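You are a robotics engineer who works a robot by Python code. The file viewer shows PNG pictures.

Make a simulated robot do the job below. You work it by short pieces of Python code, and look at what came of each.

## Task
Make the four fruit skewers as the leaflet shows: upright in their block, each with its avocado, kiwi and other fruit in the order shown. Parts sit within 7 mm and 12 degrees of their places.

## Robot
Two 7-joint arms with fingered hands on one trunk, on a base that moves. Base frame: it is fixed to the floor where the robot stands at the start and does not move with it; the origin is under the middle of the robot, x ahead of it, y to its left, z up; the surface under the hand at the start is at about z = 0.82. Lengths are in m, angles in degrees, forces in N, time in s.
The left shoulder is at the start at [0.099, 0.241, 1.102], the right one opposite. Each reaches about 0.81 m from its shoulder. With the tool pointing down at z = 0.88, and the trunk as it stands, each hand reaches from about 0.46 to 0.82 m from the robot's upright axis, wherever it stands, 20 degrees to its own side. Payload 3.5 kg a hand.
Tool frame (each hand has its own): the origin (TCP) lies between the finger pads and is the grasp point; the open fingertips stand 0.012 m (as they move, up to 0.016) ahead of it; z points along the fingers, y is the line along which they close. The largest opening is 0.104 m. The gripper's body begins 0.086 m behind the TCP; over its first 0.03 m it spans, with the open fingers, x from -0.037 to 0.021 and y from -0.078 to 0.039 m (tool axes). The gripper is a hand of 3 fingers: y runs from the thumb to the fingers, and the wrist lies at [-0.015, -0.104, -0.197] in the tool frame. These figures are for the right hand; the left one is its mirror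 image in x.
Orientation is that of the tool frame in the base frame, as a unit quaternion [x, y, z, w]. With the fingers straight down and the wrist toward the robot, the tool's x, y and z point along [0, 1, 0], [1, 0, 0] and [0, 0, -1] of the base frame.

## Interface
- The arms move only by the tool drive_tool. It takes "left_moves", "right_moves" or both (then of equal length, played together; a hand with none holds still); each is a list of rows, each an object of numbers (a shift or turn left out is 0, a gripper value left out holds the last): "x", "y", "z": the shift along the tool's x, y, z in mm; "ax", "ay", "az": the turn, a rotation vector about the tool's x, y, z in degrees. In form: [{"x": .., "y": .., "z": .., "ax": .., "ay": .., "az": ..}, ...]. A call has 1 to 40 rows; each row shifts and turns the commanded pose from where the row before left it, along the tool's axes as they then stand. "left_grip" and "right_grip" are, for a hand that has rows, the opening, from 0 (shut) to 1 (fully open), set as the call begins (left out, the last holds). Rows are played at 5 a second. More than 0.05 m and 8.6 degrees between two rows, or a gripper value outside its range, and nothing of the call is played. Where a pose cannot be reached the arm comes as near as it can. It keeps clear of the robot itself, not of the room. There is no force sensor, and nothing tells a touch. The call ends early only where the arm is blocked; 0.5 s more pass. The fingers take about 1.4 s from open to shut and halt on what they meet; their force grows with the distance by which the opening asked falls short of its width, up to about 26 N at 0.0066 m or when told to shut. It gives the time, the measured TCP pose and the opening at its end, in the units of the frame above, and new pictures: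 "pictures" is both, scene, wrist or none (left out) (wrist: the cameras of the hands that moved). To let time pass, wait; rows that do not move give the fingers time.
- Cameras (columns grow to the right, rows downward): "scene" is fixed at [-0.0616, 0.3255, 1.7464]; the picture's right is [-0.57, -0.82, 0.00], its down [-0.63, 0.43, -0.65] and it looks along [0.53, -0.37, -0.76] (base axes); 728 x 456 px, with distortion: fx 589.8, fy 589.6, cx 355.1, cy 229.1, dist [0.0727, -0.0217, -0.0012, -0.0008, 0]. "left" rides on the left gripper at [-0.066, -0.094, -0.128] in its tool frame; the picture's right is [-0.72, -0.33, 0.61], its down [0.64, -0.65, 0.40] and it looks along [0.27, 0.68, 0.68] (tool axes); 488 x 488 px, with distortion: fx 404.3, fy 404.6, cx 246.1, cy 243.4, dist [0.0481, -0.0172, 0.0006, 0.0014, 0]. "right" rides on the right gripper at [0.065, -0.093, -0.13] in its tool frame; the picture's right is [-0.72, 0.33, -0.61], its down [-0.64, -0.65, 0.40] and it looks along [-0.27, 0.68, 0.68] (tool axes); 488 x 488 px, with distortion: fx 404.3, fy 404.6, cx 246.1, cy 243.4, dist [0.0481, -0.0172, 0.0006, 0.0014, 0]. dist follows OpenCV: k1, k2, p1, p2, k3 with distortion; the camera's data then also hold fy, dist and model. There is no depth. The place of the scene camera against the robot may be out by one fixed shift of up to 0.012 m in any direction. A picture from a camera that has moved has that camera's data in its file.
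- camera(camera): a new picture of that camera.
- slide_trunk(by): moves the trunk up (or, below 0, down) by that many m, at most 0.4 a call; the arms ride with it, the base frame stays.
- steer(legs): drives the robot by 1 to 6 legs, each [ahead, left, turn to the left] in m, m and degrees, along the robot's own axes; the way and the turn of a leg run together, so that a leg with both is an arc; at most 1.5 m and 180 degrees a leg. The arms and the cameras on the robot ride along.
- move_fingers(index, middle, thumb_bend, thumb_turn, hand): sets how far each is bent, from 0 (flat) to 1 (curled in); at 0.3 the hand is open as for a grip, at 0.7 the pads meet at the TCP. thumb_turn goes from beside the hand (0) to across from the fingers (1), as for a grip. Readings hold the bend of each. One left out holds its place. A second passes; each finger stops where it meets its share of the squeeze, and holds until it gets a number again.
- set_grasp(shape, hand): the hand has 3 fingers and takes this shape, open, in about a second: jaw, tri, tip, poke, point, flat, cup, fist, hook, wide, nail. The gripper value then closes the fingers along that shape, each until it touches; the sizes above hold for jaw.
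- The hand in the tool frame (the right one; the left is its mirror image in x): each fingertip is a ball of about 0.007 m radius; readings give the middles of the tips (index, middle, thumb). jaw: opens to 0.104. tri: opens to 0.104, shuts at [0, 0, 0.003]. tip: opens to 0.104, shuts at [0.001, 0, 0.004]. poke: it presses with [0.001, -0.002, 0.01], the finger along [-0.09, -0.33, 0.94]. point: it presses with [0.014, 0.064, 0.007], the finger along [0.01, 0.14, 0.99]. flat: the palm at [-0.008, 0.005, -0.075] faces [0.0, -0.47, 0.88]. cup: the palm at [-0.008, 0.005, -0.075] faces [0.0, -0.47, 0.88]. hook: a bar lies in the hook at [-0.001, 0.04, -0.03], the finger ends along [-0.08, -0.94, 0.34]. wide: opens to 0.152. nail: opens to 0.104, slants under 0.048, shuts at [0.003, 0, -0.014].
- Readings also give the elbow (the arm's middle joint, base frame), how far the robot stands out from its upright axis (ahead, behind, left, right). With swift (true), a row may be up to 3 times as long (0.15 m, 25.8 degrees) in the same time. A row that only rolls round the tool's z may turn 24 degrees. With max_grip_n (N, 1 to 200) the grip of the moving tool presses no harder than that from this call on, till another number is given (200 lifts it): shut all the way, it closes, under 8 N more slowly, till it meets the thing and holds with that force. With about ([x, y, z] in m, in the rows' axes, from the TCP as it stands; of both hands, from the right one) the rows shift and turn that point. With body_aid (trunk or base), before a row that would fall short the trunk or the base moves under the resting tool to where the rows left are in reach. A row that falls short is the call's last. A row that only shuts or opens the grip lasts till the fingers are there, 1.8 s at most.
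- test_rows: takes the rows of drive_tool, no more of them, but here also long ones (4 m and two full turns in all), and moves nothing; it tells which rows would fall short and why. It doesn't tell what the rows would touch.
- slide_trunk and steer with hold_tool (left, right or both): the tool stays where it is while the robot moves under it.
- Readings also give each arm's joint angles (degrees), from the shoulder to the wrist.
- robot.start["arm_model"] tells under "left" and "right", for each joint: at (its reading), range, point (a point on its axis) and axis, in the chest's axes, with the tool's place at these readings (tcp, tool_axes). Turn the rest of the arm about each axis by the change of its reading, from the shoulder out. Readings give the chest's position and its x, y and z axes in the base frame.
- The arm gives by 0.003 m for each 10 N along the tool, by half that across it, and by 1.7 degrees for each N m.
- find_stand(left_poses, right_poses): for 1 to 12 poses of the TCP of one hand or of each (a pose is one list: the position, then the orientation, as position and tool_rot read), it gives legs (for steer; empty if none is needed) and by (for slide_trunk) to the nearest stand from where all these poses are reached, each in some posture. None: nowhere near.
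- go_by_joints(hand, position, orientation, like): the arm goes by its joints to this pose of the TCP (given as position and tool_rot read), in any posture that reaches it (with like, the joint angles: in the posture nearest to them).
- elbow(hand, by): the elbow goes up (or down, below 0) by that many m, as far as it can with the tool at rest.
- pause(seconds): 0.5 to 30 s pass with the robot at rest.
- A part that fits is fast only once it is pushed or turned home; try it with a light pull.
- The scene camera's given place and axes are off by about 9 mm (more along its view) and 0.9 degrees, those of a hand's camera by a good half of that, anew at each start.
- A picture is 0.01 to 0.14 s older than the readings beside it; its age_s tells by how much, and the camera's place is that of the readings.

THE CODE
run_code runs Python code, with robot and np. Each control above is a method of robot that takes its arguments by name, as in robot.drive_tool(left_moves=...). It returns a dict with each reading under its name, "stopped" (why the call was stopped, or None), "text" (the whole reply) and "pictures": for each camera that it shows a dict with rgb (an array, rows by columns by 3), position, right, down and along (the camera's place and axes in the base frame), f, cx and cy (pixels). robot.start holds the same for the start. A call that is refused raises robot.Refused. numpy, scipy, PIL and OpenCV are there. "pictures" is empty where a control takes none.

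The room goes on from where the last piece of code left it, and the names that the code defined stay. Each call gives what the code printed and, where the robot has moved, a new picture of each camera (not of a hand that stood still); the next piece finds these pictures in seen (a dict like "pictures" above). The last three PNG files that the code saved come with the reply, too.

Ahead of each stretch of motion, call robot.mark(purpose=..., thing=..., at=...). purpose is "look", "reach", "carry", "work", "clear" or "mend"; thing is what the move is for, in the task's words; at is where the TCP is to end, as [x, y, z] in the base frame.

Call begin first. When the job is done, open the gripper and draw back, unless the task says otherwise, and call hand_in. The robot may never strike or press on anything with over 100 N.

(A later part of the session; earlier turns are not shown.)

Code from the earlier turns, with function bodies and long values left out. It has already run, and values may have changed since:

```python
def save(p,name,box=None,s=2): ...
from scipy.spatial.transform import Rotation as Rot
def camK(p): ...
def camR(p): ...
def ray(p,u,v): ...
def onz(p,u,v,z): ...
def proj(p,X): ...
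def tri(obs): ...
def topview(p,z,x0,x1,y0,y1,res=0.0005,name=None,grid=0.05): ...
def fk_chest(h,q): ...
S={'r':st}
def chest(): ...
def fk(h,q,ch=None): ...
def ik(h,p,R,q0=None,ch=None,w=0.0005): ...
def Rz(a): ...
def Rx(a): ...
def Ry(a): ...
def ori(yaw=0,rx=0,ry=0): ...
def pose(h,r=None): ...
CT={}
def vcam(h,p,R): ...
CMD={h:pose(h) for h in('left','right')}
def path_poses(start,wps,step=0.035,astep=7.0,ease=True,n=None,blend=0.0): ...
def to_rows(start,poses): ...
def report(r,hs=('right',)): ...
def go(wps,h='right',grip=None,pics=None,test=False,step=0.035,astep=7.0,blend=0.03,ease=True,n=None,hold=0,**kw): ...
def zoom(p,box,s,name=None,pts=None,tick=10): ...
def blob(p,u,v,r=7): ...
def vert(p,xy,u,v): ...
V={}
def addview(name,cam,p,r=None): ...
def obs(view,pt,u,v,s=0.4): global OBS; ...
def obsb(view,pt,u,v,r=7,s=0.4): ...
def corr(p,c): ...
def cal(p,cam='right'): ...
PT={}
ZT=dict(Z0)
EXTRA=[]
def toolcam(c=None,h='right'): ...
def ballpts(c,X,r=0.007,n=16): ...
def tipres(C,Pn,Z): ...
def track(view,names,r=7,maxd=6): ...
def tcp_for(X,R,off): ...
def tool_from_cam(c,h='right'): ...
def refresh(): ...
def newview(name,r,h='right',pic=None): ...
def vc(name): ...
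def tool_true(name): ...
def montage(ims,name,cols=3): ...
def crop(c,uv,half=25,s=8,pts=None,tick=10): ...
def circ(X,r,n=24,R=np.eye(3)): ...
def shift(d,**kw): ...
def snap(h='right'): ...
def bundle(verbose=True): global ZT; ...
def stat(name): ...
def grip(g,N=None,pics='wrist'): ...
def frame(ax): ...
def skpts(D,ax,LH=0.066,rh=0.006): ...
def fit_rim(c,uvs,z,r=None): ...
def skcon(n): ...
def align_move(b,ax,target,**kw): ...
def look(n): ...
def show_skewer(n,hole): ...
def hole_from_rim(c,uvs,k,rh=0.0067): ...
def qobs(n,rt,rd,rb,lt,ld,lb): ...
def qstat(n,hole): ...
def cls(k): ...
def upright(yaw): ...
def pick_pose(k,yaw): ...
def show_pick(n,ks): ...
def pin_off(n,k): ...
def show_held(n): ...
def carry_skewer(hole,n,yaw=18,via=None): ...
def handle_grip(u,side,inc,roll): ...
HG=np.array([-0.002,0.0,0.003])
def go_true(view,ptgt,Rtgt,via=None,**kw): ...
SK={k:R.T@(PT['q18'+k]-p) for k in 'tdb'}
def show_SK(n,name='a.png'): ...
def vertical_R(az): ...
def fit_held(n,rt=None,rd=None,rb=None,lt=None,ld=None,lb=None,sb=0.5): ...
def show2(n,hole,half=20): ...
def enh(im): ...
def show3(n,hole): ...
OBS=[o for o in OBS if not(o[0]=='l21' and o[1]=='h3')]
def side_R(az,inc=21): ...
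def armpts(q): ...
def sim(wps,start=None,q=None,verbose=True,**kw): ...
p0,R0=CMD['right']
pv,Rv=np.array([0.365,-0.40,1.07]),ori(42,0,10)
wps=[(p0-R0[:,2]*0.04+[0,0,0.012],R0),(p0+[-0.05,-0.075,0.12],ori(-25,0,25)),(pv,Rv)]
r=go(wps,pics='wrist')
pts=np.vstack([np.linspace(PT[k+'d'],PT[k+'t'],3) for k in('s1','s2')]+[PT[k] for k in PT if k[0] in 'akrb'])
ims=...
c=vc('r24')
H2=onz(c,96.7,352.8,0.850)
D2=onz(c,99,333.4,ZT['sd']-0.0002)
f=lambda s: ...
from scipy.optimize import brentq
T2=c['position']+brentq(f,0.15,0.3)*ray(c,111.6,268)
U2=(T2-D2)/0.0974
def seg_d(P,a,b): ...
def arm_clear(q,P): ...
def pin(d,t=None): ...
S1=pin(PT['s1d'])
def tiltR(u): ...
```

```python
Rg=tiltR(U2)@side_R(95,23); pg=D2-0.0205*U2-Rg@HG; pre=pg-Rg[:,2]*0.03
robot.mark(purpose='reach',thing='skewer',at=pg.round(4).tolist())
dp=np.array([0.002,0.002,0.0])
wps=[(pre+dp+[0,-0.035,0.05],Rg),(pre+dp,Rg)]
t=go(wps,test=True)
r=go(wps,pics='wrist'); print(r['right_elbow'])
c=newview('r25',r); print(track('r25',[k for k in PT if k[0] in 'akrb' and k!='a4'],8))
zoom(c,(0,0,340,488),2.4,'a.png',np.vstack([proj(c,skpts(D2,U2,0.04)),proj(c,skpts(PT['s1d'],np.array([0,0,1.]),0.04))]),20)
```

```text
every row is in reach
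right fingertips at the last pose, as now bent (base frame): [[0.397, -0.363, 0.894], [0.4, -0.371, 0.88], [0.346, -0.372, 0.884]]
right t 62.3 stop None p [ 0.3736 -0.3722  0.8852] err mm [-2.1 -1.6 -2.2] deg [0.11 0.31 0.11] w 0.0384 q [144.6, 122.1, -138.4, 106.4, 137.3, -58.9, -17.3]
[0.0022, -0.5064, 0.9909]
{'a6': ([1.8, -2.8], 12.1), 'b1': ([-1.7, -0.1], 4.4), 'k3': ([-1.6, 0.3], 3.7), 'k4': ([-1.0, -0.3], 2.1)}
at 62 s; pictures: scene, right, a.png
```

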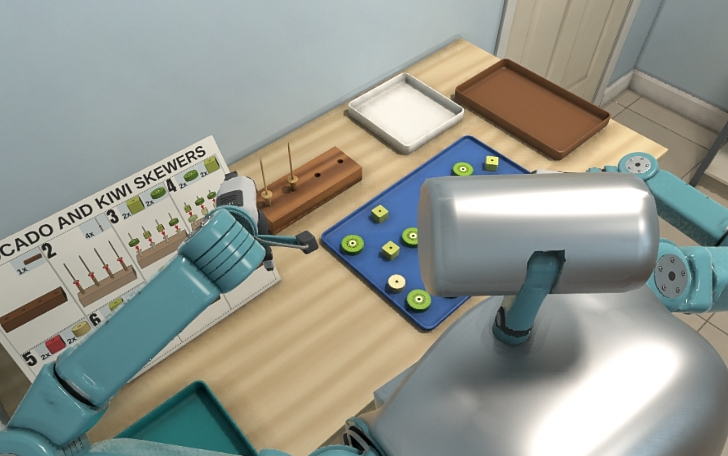

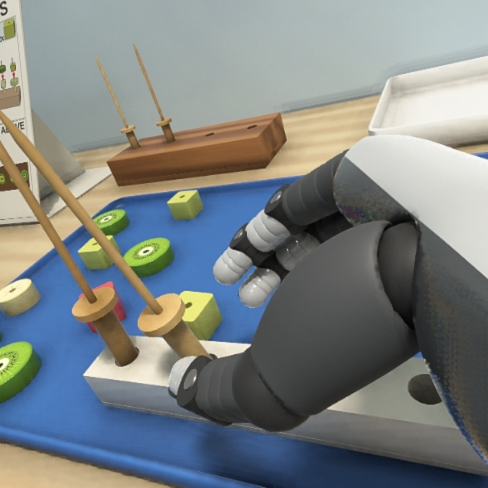

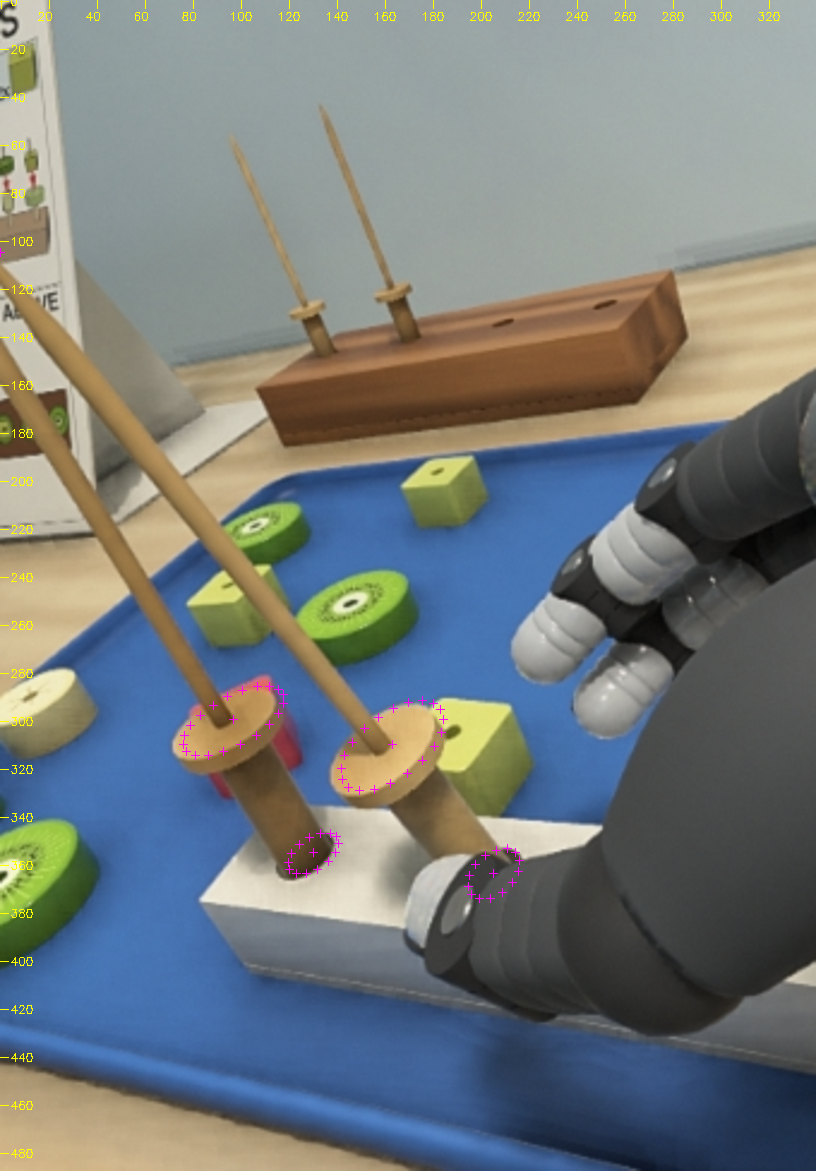

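```python
OBS=[o for o in OBS if not(o[0]=='r25' and o[1] in('a6','k4'))]
c=vc('r25')
ims=[crop(c,(160,313),28,7),crop(c,(94,302),28,7),crop(c,(14,125),28,7),crop(c,(97,58),14,14,[proj(c,PT['t1'])],5),crop(c,(134,44),14,14,[proj(c,PT['t2'])],5),crop(c,(188,304),14,14,[proj(c,PT['a5'])],5)]
montage(ims,'a.png'); print(track('r25',['h3','h4'],7))
```

```text
{'h3': ([0.2, -0.2], 4.8), 'h4': ([-0.0, -0.2], 5.0)}
at 62 s; pictures: a.png
```

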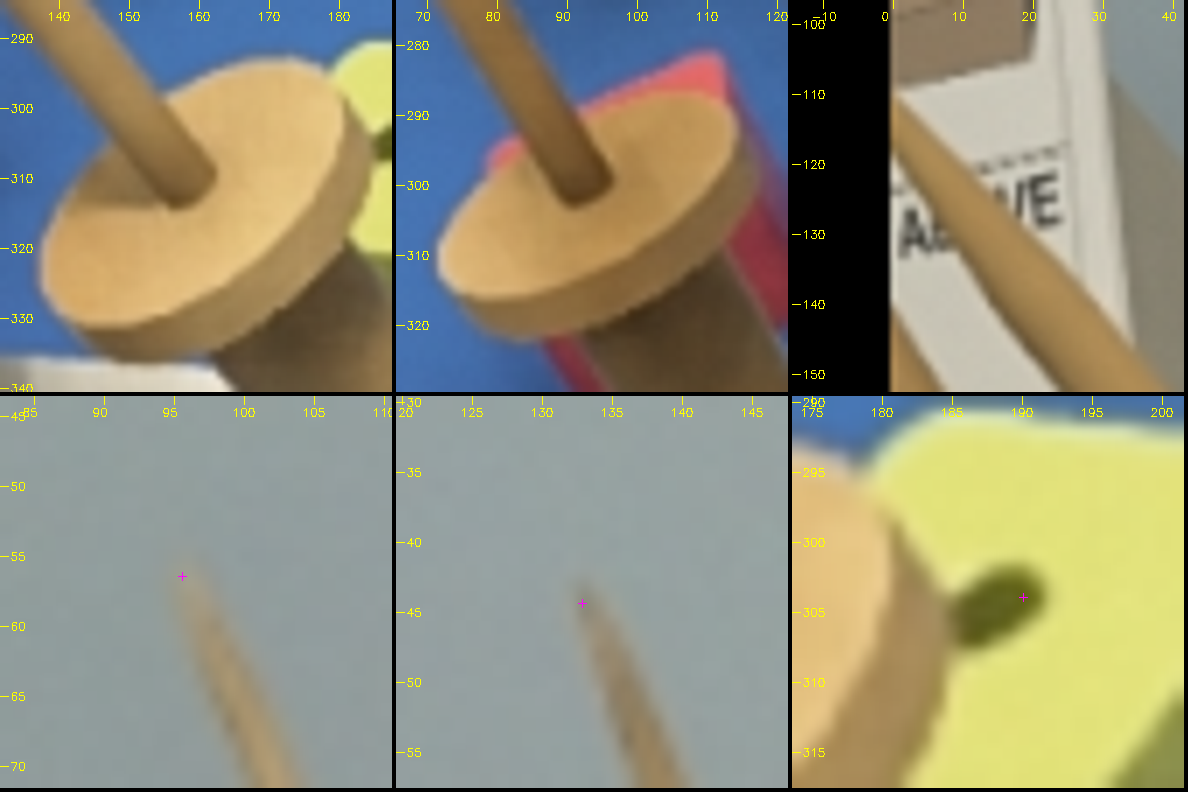

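```python
obs('r25','s1d',93.2,300.9,0.5); obs('r25','t1',95.8,56.3,0.6); obs('r25','t2',133,43.7,0.6); obs('r25','a5',187.8,304.7,0.6)
PT['q24d']=D2; PT['q24t']=T2; obs('r24','q24d',99,333.4,0.5); obs('r24','q24t',111.6,268,0.5); obs('r25','q24d',159.2,311.8,0.5); obs('r25','q24t',-1.5,110.5,1.5)
EXTRA.append(lambda C,Pn,Z:(np.linalg.norm(Pn['q24d']-Pn['q24t'])-0.0974)/0.0005)
bundle(); stat('r25')
D2=PT['q24d']; U2=PT['q24t']-D2; U2/=np.linalg.norm(U2); print(D2,np.degrees(U2[:2]))
Rg=tiltR(U2)@side_R(95,23); pg=D2-0.0205*U2-Rg@np.array([-0.002,0,0.0025])
r=go_true('r25',pg,Rg,step=0.012,pics='wrist')
c=newview('r26',r)
ims=[crop(c,proj(c,D2),28,7,proj(c,np.vstack([D2,circ(D2,0.0109,12,frame(U2))]))),crop(c,proj(c,PT['s1d']),28,7,proj(c,np.vstack([PT['s1d'],circ(PT['s1d'],0.0109,12)]))),crop(c,proj(c,PT['q24t']),14,14,[proj(c,PT['q24t'])],5)]
montage(ims,'a.png'); print(track('r26',['h3','h4','k3','b1'],7),proj(c,np.array([D2,PT['s1d'],PT['q24t']])))
```

```text
right [6.4 2.1 1.2] [-0.04  0.37 -0.46] +- [0.4 0.4 0.5] [0.07 0.08 0.07]
{'a': 0.8448, 'b': 0.841, 'h': 0.86, 'k': 0.8369, 'r': 0.8449, 'sd': 0.89, 'st': 0.9875, 'zd': 0.8899, 'zt': 0.9872} cost 60.9 n 270
big [('r16', 'q16b', [1.6, -1.3]), ('r18', 'q18b', [1.5, -0.7])]
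r25 true [ 0.3745 -0.3728  0.8858] true-cmd mm [-1.2 -2.2 -1.6] [0.22 0.31 0.13]
[ 0.3707 -0.342   0.889 ] [-6.9797  5.9758]
right t 63.4 stop None p [ 0.3708 -0.3445  0.8742] err mm [-3.4 -1.4  0.9] deg [-0.21  0.21  0.14] w 0.0384 q [143.4, 123.1, -141.3, 111.6, 135.0, -53.4, -17.0]
{'h3': ([0.0, 1.8], 5.1), 'h4': ([0.1, 1.6], 5.1), 'k3': ([-5.6, 1.8], 8.4), 'b1': ([0.2, 2.2], 4.2)} [[207.0992 290.2003]
 [128.5765 279.4183]
 [ 43.1062  43.7731]]
at 63 s; pictures: scene, right, a.png
```

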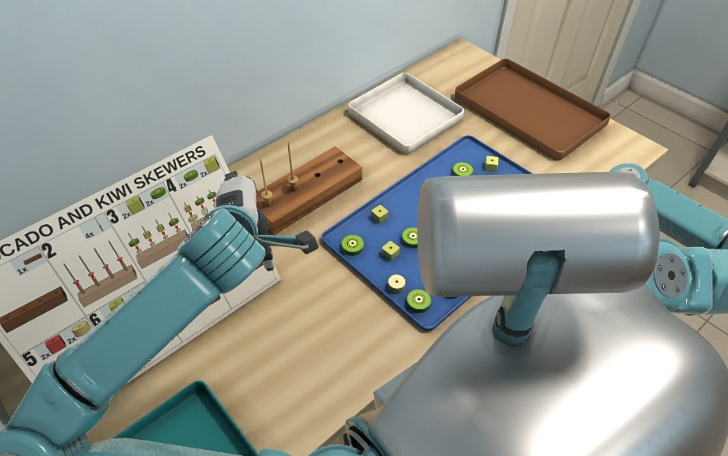

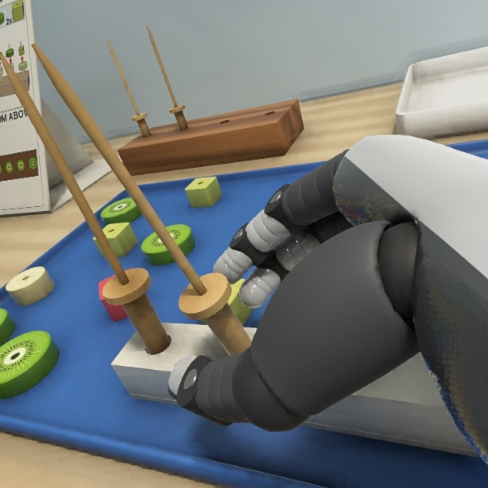

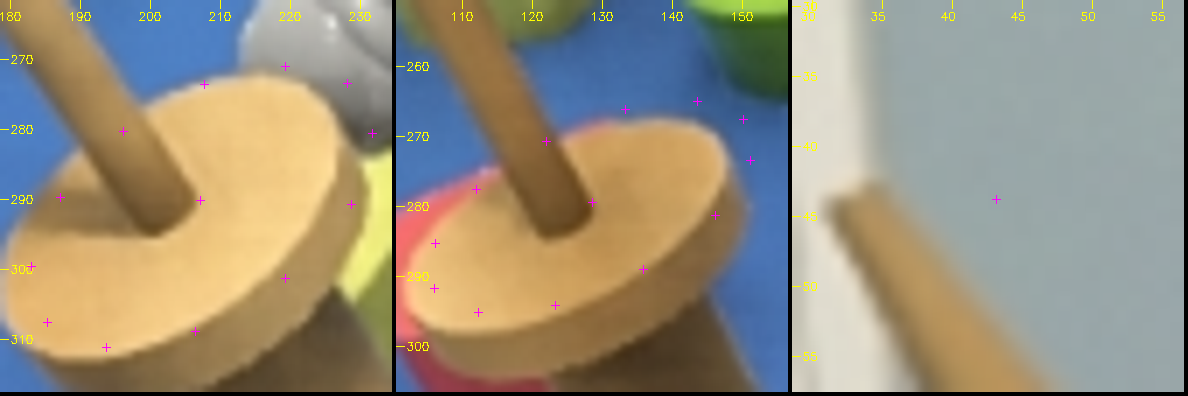

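```python
OBS=[o for o in OBS if not(o[0]=='r26' and o[1]=='k3')]
obs('r26','q24d',202.8,292,0.5); obs('r26','s1d',124.7,282.4,0.5); obs('r26','q24t',33.3,44.2,0.6)
bundle(); p,R=stat('r26'); print(V['r26']['D'][:3]*1000,V['r25']['D'][:3]*1000)
D2=PT['q24d']; U2=PT['q24t']-D2; U2/=np.linalg.norm(U2)
gp=R.T@(D2-0.0205*U2-p); print('grip point in tool',gp,R.T@U2,D2)
print('middle tip z',(p+R@[-0.011,0.026,0.004])[2],(p+R@[-0.011,0.012,0.004])[2],'thumb',(p+R@[0,-0.026,0.003])[2])
```

```text
right [6.6 1.9 1.1] [-0.07  0.33 -0.43] +- [0.4 0.4 0.5] [0.06 0.08 0.07]
{'a': 0.8449, 'b': 0.8409, 'h': 0.86, 'k': 0.837, 'r': 0.845, 'sd': 0.8902, 'st': 0.9877, 'zd': 0.8899, 'zt': 0.9872} cost 70.8 n 276
big [('r16', 'q16b', [1.6, -1.3]), ('r18', 'q18b', [1.5, -0.7]), ('r25', 'q24t', [-2.2, -1.5])]
r26 true [ 0.372  -0.3448  0.8737] true-cmd mm [-2.2 -1.7  0.5] [0.04 0.29 0.32]
[ 1.9288 -0.5079  0.4788] [ 0.5366 -0.8759  0.3032]
grip point in tool [-0.0035  0.0005  0.0025] [ 0.9196 -0.001  -0.3928] [ 0.3703 -0.3421  0.8897]
middle tip z 0.8652062477943326 0.8636337170824011 thumb 0.8693441949004759
at 63 s; pictures: none, as the robot has not moved
```

```python
r=go([(CMD['right'][0]-0.0017*U2,CMD['right'][1])],n=1,grip=0,max_grip_n=8,hold=3,pics='wrist'); print(r['right_fingertips'])
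c=newview('r27',r)
def show_SK(n,name='a.png'):
    c=toolcam(); c['rgb']=V['r%s'%n]['raw']['rgb']; t,d,b=[SK[k] for k in 'tdb']; F=frame((t-b)/np.linalg.norm(t-b))
    montage([crop(c,proj(c,t),40,5,[proj(c,t)],10),crop(c,proj(c,d),40,5,proj(c,np.vstack([d,circ(d,0.0109,12,F)]))),crop(c,proj(c,b),40,5,proj(c,np.vstack([b,circ(b,0.006,12,F)])),10)],name)
show_SK(27)
```

```text
right t 64.7 stop None p [ 0.3712 -0.344   0.8733] err mm [-3.2 -0.7  1.7] deg [-0.1   0.11  0.18] w 0.0141 q [143.6, 123.2, -141.6, 111.5, 135.0, -53.4, -17.3]
[[0.0059, 0.0144, 0.0047], [-0.0109, 0.0131, 0.0041], [0.0006, -0.0149, 0.002]]
at 65 s; pictures: scene, right, a.png
```

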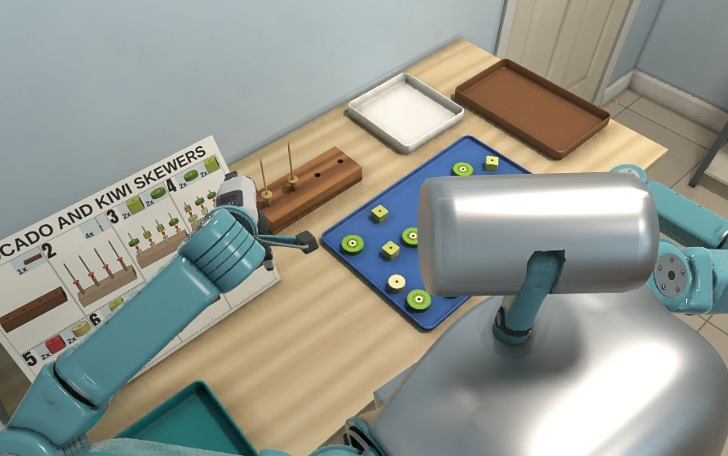

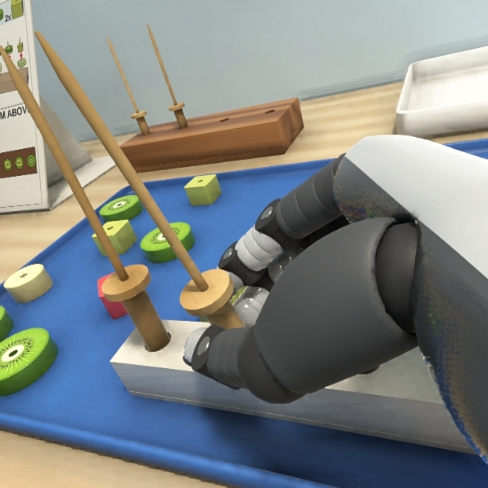

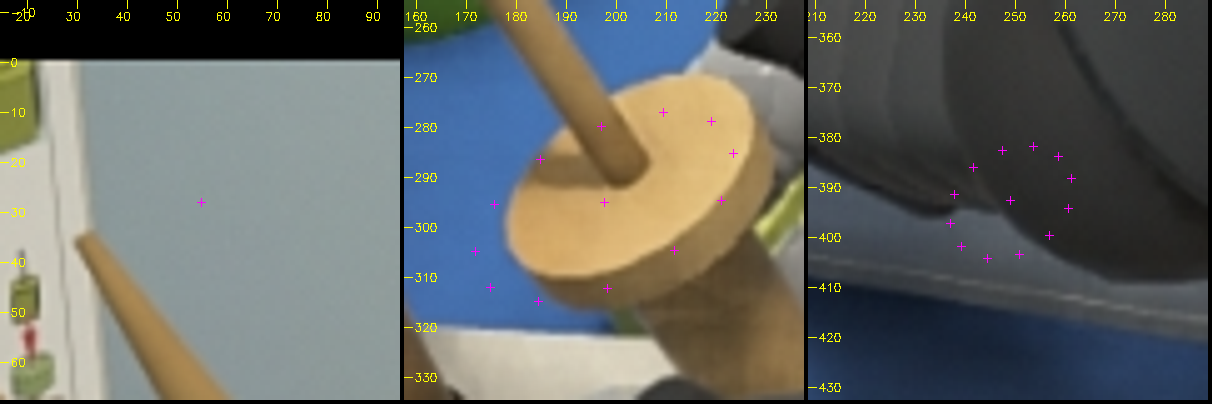

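```python
p0,R0=CMD['right']
Rb=side_R(90,24); Bh=np.array([-0.002,0,0.0025])-0.0385*np.array([np.cos(np.radians(24)),0,-np.sin(np.radians(24))])
pb=PT['h3']+[0,0,0.025]-Rb@Bh+[0.004,0.0005,0.001]
up=path_poses((p0,R0),[(p0+0.027*U2,R0)],step=0.009,ease=False)
rest=path_poses(up[-1],[(p0+0.045*U2,R0),(p0+[0.09,0,0.068],Rb),(pb+[0,0,0.012],Rb),(pb,Rb)],blend=0.02)
poses=up+rest
q=S['r']['right_joint angles']; cl_=[]
for pp,RR in poses: q,ep,er=ik('right',pp,RR,q); cl_.append(round(arm_clear(q,S1),3))
print(cl_,np.round(q))
robot.mark(purpose='carry',thing='skewer',at=(pb+[0,0,-0.045]).round(4).tolist())
r=robot.drive_tool(right_moves=to_rows(CMD['right'],poses)); S['r']=r; CMD['right']=poses[-1]; report(r); print(r['right_elbow'],r['right_fingertips'],arm_clear(r['right_joint angles'],S1))
c,cl=look(28); print(track('l28',['h3'],7)); show2(28,'h3')
```

```text
[np.float64(0.086), np.float64(0.085), np.float64(0.084), np.float64(0.083), np.float64(0.085), np.float64(0.094), np.float64(0.107), np.float64(0.109), np.float64(0.102), np.float64(0.101), np.float64(0.108), np.float64(0.11), np.float64(0.111), np.float64(0.106), np.float64(0.1), np.float64(0.079), np.float64(0.044), np.float64(0.035)] [ 89.  36. -86.  56. 152. -30.  -1.]
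right t 67.1 stop None p [ 0.4887 -0.3246  0.9399] err mm [-235.1 -186.8   12.5] deg [0.17 0.36 0.33] w 0.0 q [143.4, 91.3, -147.9, 103.4, 164.8, -35.9, -16.3]
[0.1209, -0.5433, 1.089] [[0.0063, 0.005, 0.0041], [-0.0109, 0.0037, 0.0031], [-0.0011, -0.0027, 0.0023]] 0.11053328166961296
{'h3': ([0.1, 0.3], 7.5)}
[([-1000.0, -1000.0], [55.0, 28.2]), ([-1000.0, -1000.0], [197.7, 295.2]), ([-1000.0, -1000.0], [249.2, 392.9]), ([414.8, 213.0], [192.0, 207.9])]
at 67 s; pictures: scene, right, a.png
```

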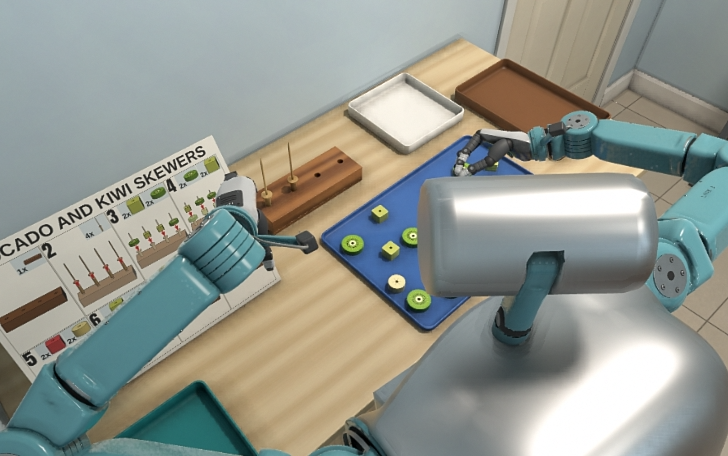

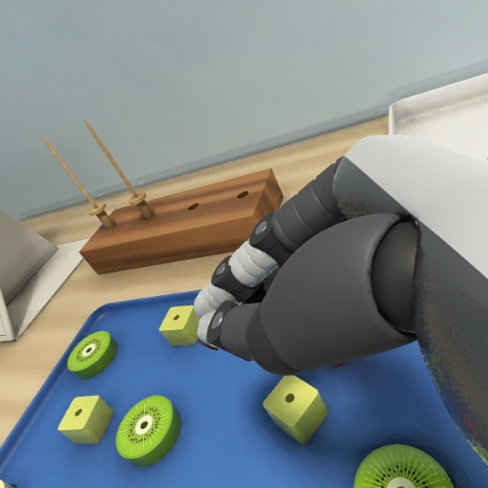

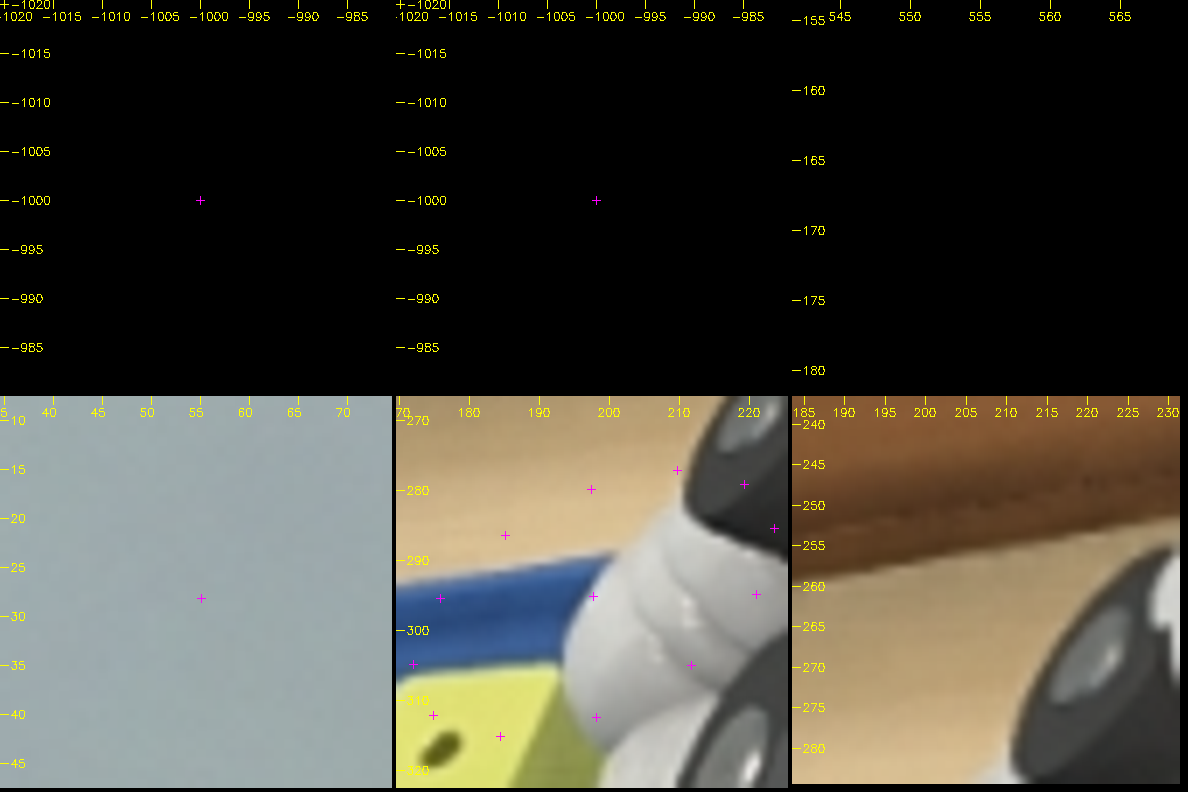

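```python
print(r['text'])
cs2=dict(vc('s1'),rgb=snap('scene')['rgb'])
zoom(cs2,(300,110,660,350),3.5,'a.png',None,20)
for i,(pp,RR) in enumerate(poses): print(i+1,pp.round(4))
```

```text
clock: 67.1
left_position: [0.4666, 0.1166, 1.1055]
left_tool_rot: [0.802, 0.57, 0.011, 0.177]
left_width: 0.1035
left_shape: jaw
left_bend: [0.3, 0.3, 0.3, 0.97]
left_fingertips: [[-0.0058, 0.0575, 0.0029], [0.0117, 0.059, 0.0046], [0.0003, -0.0588, 0.0018]]
left_joint angles: [109.3, 53.5, -59.8, 133.6, 73.4, -79.3, 66.7]
left_elbow: [0.2953, 0.4677, 1.1391]
right_position: [0.4887, -0.3246, 0.9399]
right_tool_rot: [0.592, 0.593, 0.383, -0.389]
right_width: 0.0
right_shape: jaw
right_bend: [0.7, 0.71, 0.7, 1.0]
right_fingertips: [[0.0063, 0.005, 0.0041], [-0.0109, 0.0037, 0.0031], [-0.0011, -0.0027, 0.0023]]
right_joint angles: [143.4, 91.3, -147.9, 103.4, 164.8, -35.9, -16.3]
right_elbow: [0.1209, -0.5433, 1.089]
right hand out of reach, approached as far as the arm can: row 9 (row 9: joint 3, 5 at its end (1 is at the shoulder); short by 0.028 m and 0.0 degrees)
right joints allow a turn about the tool's z of: [0.0, 0.0]
trunk travel left (down, up): [-0.2, 0.554]
robot x, y, heading: [0.0001, -0.0026, 0.2]
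stands out: [0.54, 0.24, 0.537, 0.601]
chest position: [0.0795, -0.0014, 1.1073]
chest axes: [[0.9753, 0.0003, -0.2208], [0.0001, 1.0, 0.0017], [0.2208, -0.0017, 0.9753]]
1 [ 0.3733 -0.3424  0.8805]
2 [ 0.3722 -0.3414  0.8894]
3 [ 0.3711 -0.3405  0.8983]
4 [ 0.3708 -0.3392  0.9114]
5 [ 0.3992 -0.3401  0.9235]
6 [ 0.431  -0.3417  0.9314]
7 [ 0.462  -0.3404  0.9382]
8 [ 0.4889 -0.324   0.9396]
9 [ 0.5146 -0.3036  0.9396]
10 [ 0.5403 -0.2832  0.9395]
11 [ 0.566  -0.2628  0.9395]
12 [ 0.5917 -0.2424  0.9395]
13 [ 0.6175 -0.222   0.9395]
14 [ 0.6432 -0.2017  0.9394]
15 [ 0.6689 -0.1813  0.9394]
16 [ 0.6946 -0.1609  0.9394]
17 [ 0.7213 -0.1398  0.9372]
18 [ 0.7238 -0.1378  0.9274]
at 67 s; pictures: a.png
```

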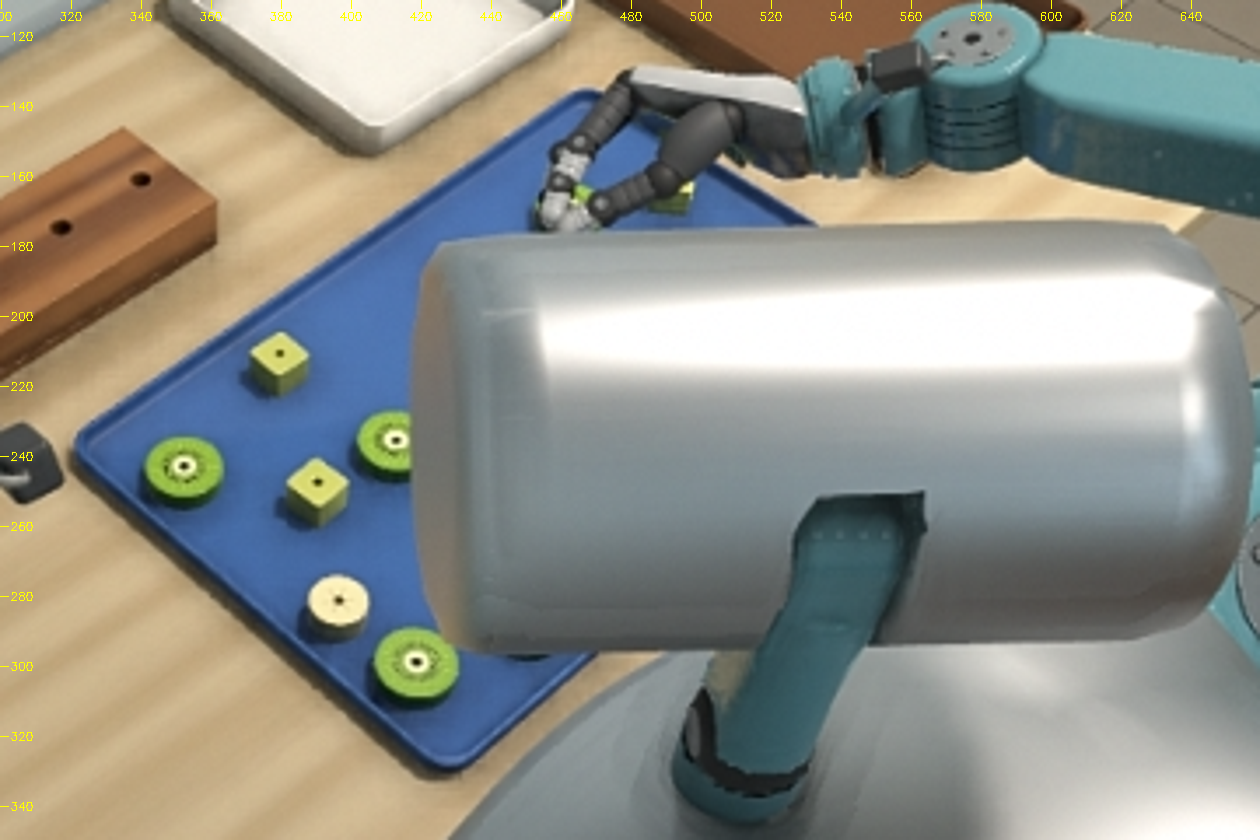

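```python
CMD['right']=pose('right')
q0=np.array(S['r']['right_joint angles'])
pv,Rv=np.array([0.38,-0.41,1.07]),ori(40,0,10)
for like in([85,100,-35,110,120,-92,-12],[95,100,-50,110,120,-92,-12]):
    q1,ep,er=ik('right',pv,Rv,like); print(np.round(q1),ep)
    for s in np.linspace(0,1,7):
        q=q0+s*(q1-q0); p,R,J=fk('right',q); print('  ',p.round(3),'elbow',J[3].round(3),'wrist',J[5].round(3),round(arm_clear(q,np.vstack([S1,pin(D2,PT['q24t'])])),3))
```

```text
[ 83.  98. -41. 107. 125. -86. -18.] 9.4098606414075e-05
   [ 0.489 -0.323  0.94 ] elbow [ 0.121 -0.544  1.089] wrist [ 0.387 -0.51   1.007] 0.09
   [ 0.472 -0.318  0.974] elbow [ 0.117 -0.544  1.091] wrist [ 0.391 -0.514  1.046] 0.091
   [ 0.453 -0.322  0.999] elbow [ 0.111 -0.545  1.095] wrist [ 0.389 -0.518  1.087] 0.092
   [ 0.433 -0.335  1.018] elbow [ 0.104 -0.545  1.101] wrist [ 0.382 -0.522  1.13 ] 0.1
   [ 0.414 -0.355  1.034] elbow [ 0.098 -0.545  1.109] wrist [ 0.369 -0.523  1.174] 0.116
   [ 0.397 -0.381  1.05 ] elbow [ 0.092 -0.544  1.118] wrist [ 0.352 -0.521  1.218] 0.136
   [ 0.38 -0.41  1.07] elbow [ 0.086 -0.543  1.13 ] wrist [ 0.332 -0.515  1.262] 0.162
[ 95.  96. -51. 107. 124. -88. -17.] 4.057639925384732e-05
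   [ 0.489 -0.323  0.94 ] elbow [ 0.121 -0.544  1.089] wrist [ 0.387 -0.51   1.007] 0.09
   [ 0.472 -0.317  0.975] elbow [ 0.118 -0.544  1.091] wrist [ 0.392 -0.512  1.048] 0.091
   [ 0.453 -0.319  1.001] elbow [ 0.114 -0.544  1.095] wrist [ 0.392 -0.515  1.09 ] 0.092
   [ 0.433 -0.331  1.02 ] elbow [ 0.108 -0.545  1.1  ] wrist [ 0.385 -0.518  1.133] 0.101
   [ 0.414 -0.351  1.035] elbow [ 0.103 -0.545  1.106] wrist [ 0.372 -0.519  1.177] 0.116
   [ 0.397 -0.378  1.051] elbow [ 0.097 -0.545  1.113] wrist [ 0.354 -0.519  1.22 ] 0.136
   [ 0.38 -0.41  1.07] elbow [ 0.091 -0.544  1.121] wrist [ 0.332 -0.515  1.262] 0.162
at 67 s; pictures: none, as the robot has not moved
```

```python
robot.mark(purpose='mend',thing='skewer that slipped from the fingers',at=pv.tolist())
r=robot.go_by_joints(hand='right',position=pv.tolist(),orientation=Rot.from_matrix(Rv).as_quat().tolist(),like=[83,98,-41,107,125,-86,-18]); S['r']=r; CMD['right']=(pv,Rv); report(r); print(r['right_elbow'])
c=newview('r29',r,pic=snap())
pts=np.vstack([np.linspace(PT['s1d'],PT['s1t'],3),np.linspace(D2,PT['q24t'],3)]+[PT[k] for k in PT if k[0] in 'akrb'])
zoom(c,(0,60,400,488),2.6,'a.png',proj(c,pts),20)
```

```text
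right t 71.0 stop None p [ 0.3795 -0.409   1.069 ] err mm [-0.5  1.  -1. ] deg [0.09 0.07 0.37] w 0.0 q [85.1, 97.1, -43.2, 106.9, 124.9, -86.5, -18.4]
[0.0891, -0.54, 1.1335]
at 71 s; pictures: scene, right, a.png
```

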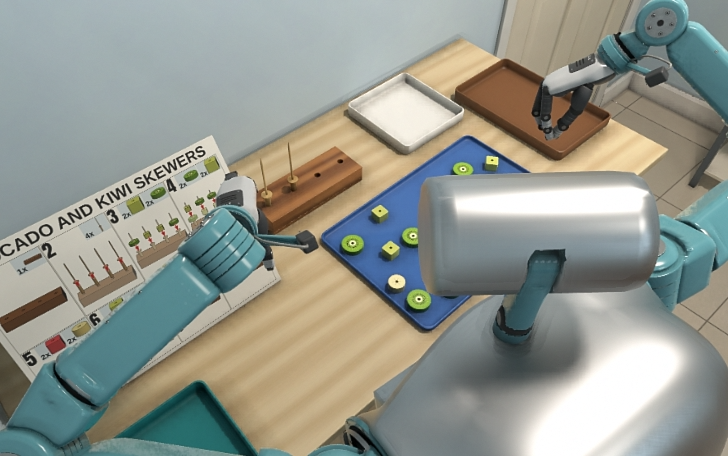

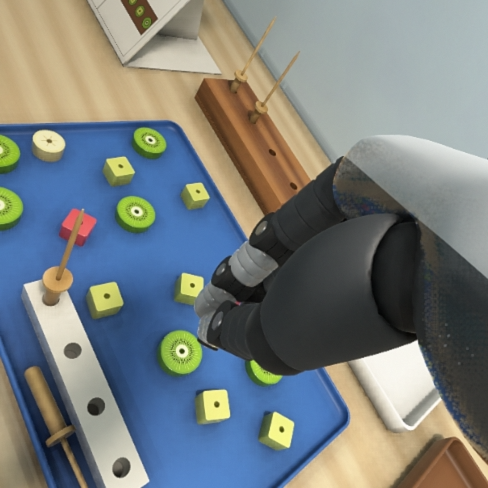

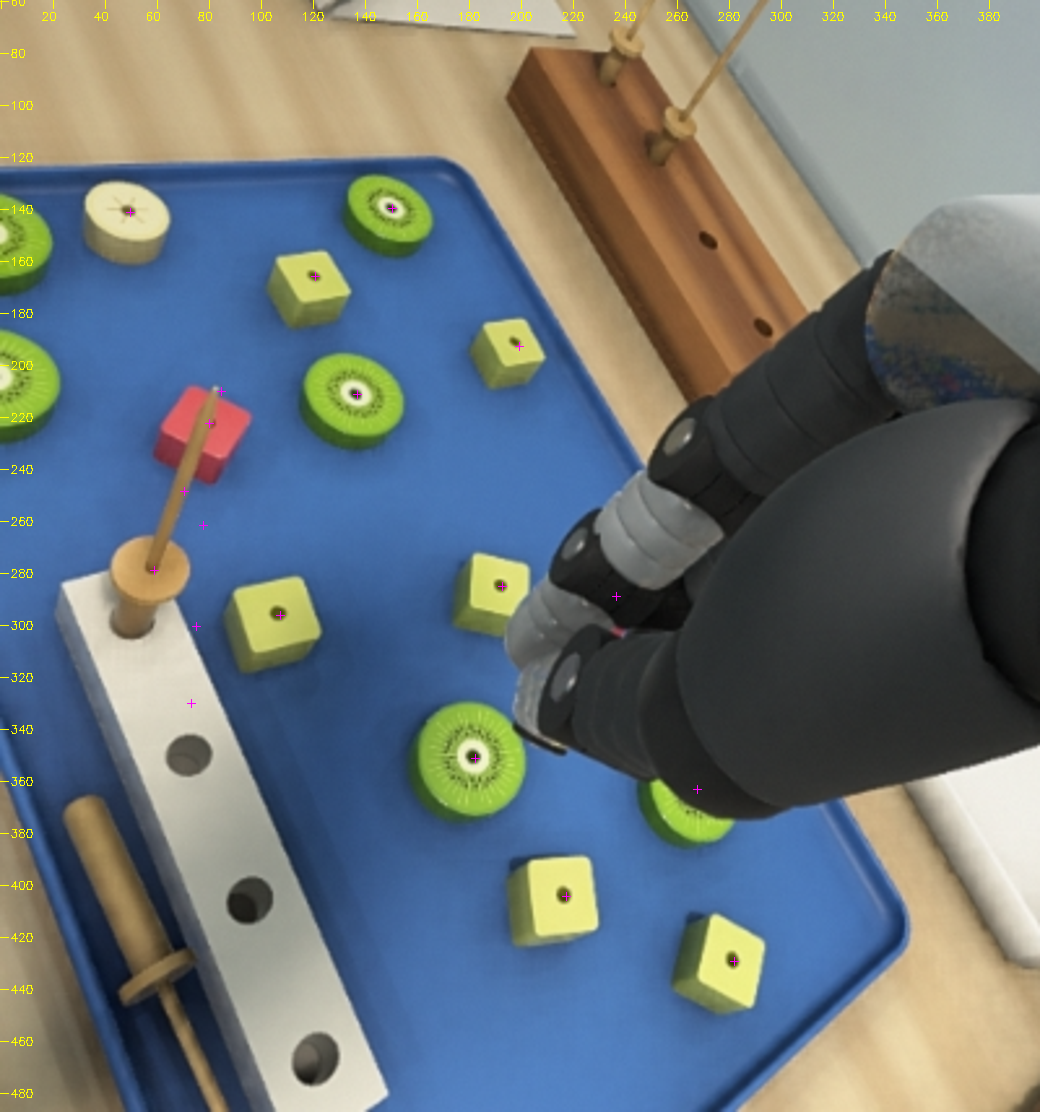

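```python
OBS=[o for o in OBS if o[0]!='r28']
print(track('r29',['k2','k3','k4','a1','a2','a3','a5','a6','b1','h3','h4'],7))
obs('r29','s1d',58.2,277.6,0.6)
bundle(); c=vc('r29')
zoom(c,(0,350,170,488),7,'a.png')
topview(c,0.831,0.30,0.42,-0.50,-0.32,0.0002,'b.png',0.02)
topview(vc('r4'),0.831,0.32,0.44,-0.56,-0.38,0.0002,'c.png',0.02)
```

```text
{'k2': ([-1.0, -0.4], 5.4), 'k3': ([-0.7, -0.2], 4.1), 'k4': ([-0.5, -0.1], 3.2), 'a1': ([-1.0, -0.3], 5.4), 'a2': ([-1.0, -0.3], 5.8), 'a3': ([-0.9, -0.3], 4.6), 'a5': ([-1.0, -0.5], 6.0), 'a6': ([-0.6, -0.2], 4.1), 'b1': ([-0.8, -0.5], 4.7), 'h3': ([-0.3, 0.2], 6.7), 'h4': ([-0.3, 0.2], 6.8)}
right [6.6 2.  1. ] [-0.07  0.35 -0.43] +- [0.4 0.4 0.5] [0.06 0.07 0.07]
{'a': 0.8449, 'b': 0.8409, 'h': 0.86, 'k': 0.837, 'r': 0.845, 'sd': 0.8901, 'st': 0.9877, 'zd': 0.8899, 'zt': 0.9872} cost 72.8 n 289
big [('r16', 'q16b', [1.6, -1.3]), ('r18', 'q18b', [1.5, -0.7]), ('r25', 'q24t', [-2.3, -1.5])]
at 71 s; pictures: a.png, b.png, c.png
```

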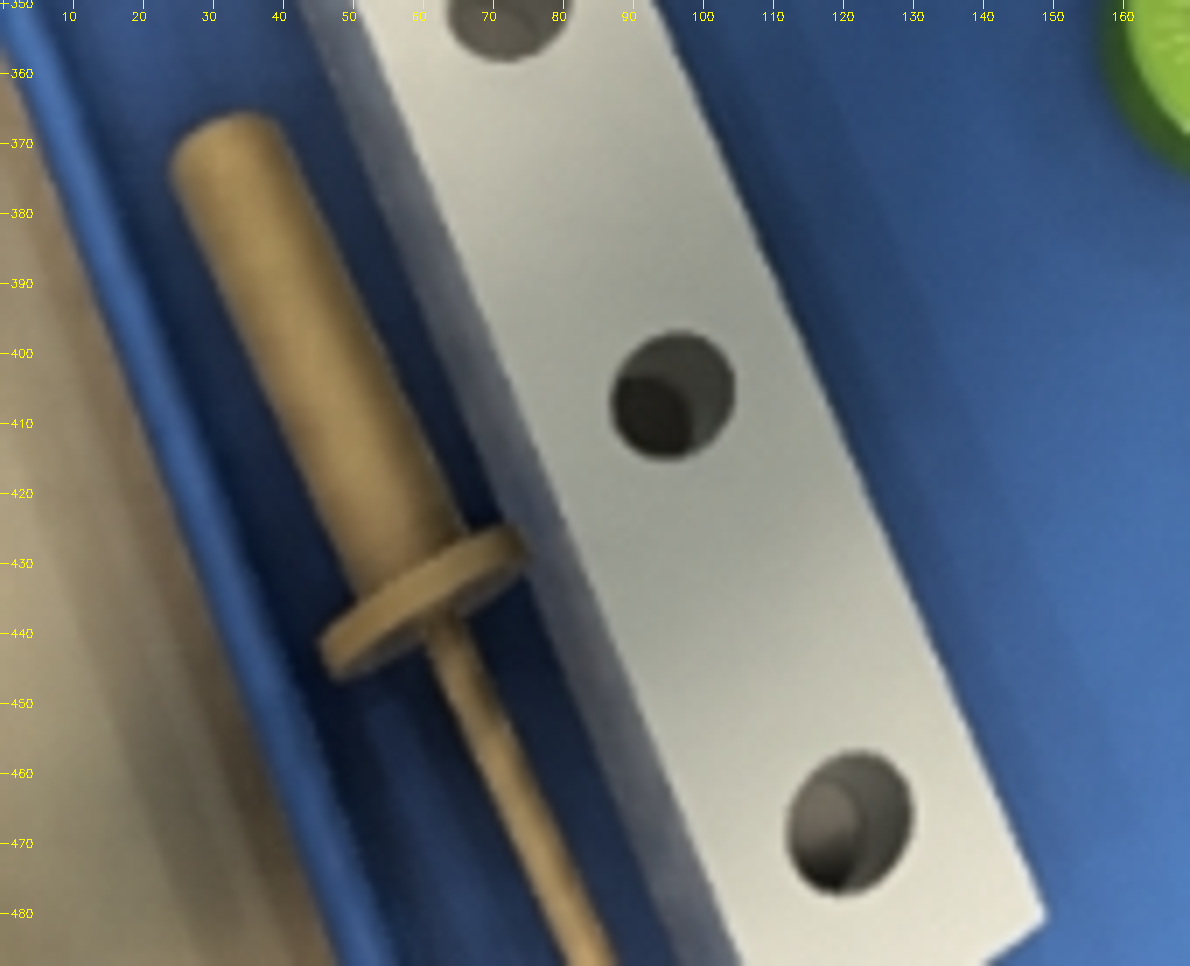

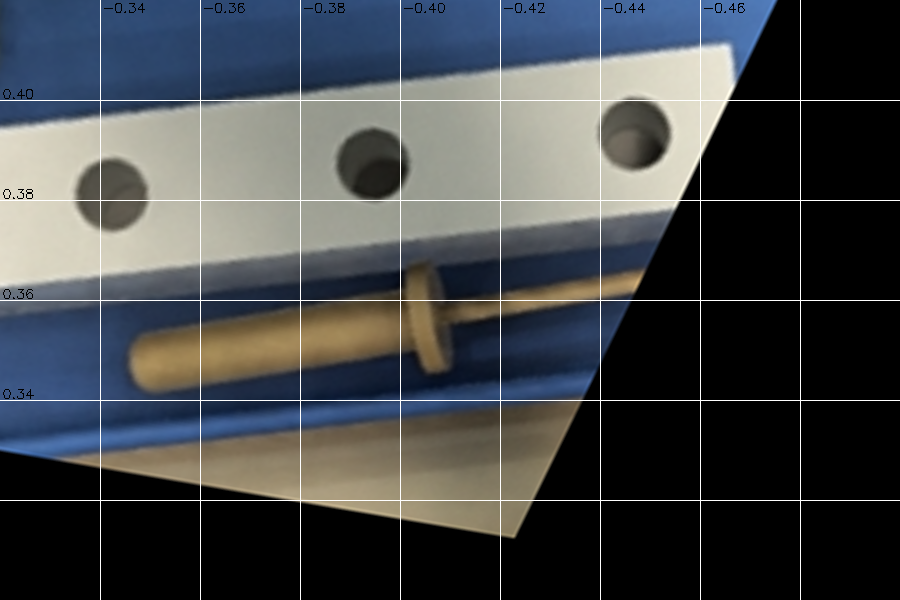

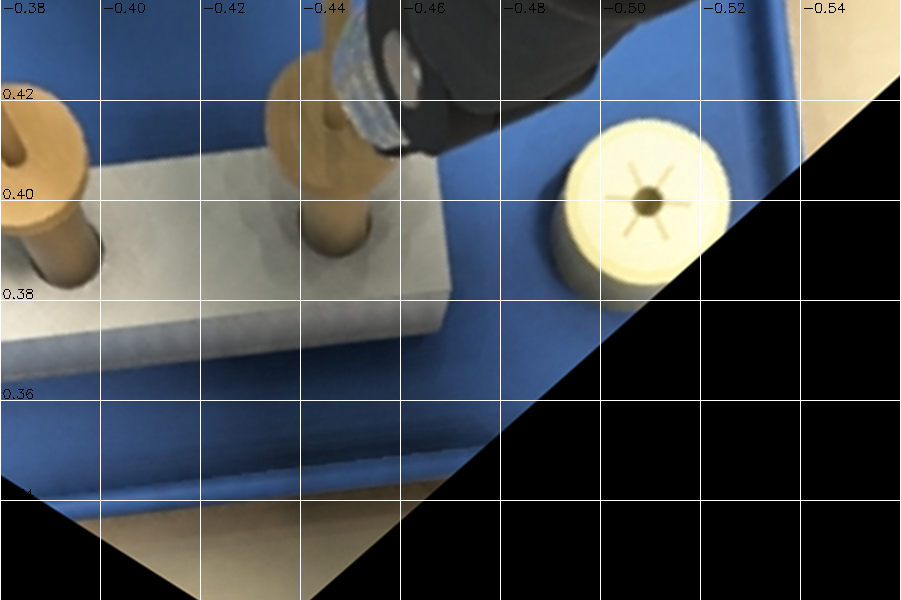

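```python
for n in(7,10,15): print(n,V['r%d'%n]['r']['right_elbow'],round(arm_clear(V['r%d'%n]['r']['right_joint angles'],S1),3))
c=vc('r29'); FB=onz(c,32,372,0.8272); FD=onz(c,61.3,437,0.8325); FU=FD-FB; print(FB,FD,np.linalg.norm(FU)); FU/=np.linalg.norm(FU); FT=FD+0.0974*FU; print(FT,np.degrees(np.arctan2(FU[1],FU[0])))
Rp=ori(10,-3.8,0); PINCH=np.array([0.001,0.0,0.0035])
pg=FT-0.022*FU-Rp@PINCH; pre=pg+[0,0,0.035]
robot.mark(purpose='mend',thing='fallen skewer',at=pg.round(4).tolist())
wps=[(pre+[0,0,0.05],Rp),(pre,Rp)]
t=go(wps,test=True)
if 'every row is in reach' in t['text']:
    r=robot.set_grasp(shape='tip',hand='right'); S['r']=r
    r=go(wps,grip=0.16,pics='wrist',max_grip_n=2.5); print(r['right_fingertips'],r['right_elbow'])
    c=newview('r30',r,pic=snap()); print(track('r30',['k2','a2','a3','k3','r1'],8))
    zoom(c,(40,200,340,488),3.4,'a.png',np.vstack([proj(c,skpts(FD,FU,0.06)),proj(c,[PT['b2']])]),20)
```

```text
7 [0.4011, -0.2403, 1.0998] 0.055
10 [0.3988, -0.2646, 1.0647] 0.012
15 [0.3955, -0.3038, 1.0752] 0.017
[ 0.3481 -0.3496  0.8272] [ 0.3566 -0.4073  0.8325] 0.05852411565300073
[ 0.3706 -0.5033  0.8413] -81.67548316449643
every row is in reach
right fingertips at the last pose, as now bent (base frame): [[0.371, -0.476, 0.874], [0.373, -0.493, 0.875], [0.365, -0.484, 0.876]]
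right t 74.2 stop None p [ 0.3687 -0.4825  0.8782] err mm [1.3 0.1 0.4] deg [-0.01  0.06  0.07] w 0.0179 q [73.7, 119.3, -80.5, 125.2, 96.7, -28.3, -6.6]
[[0.001, 0.0138, 0.0033], [-0.0084, -0.0035, -0.0471], [-0.0003, -0.0182, 0.0034]] [-0.0093, -0.5174, 1.1699]
{'k2': ([0.4, 0.2], 6.9), 'a2': ([0.5, 0.3], 6.2), 'a3': ([0.9, 0.3], 6.3), 'r1': ([0.7, 0.3], 4.9)}
at 74 s; pictures: scene, right, a.png
```

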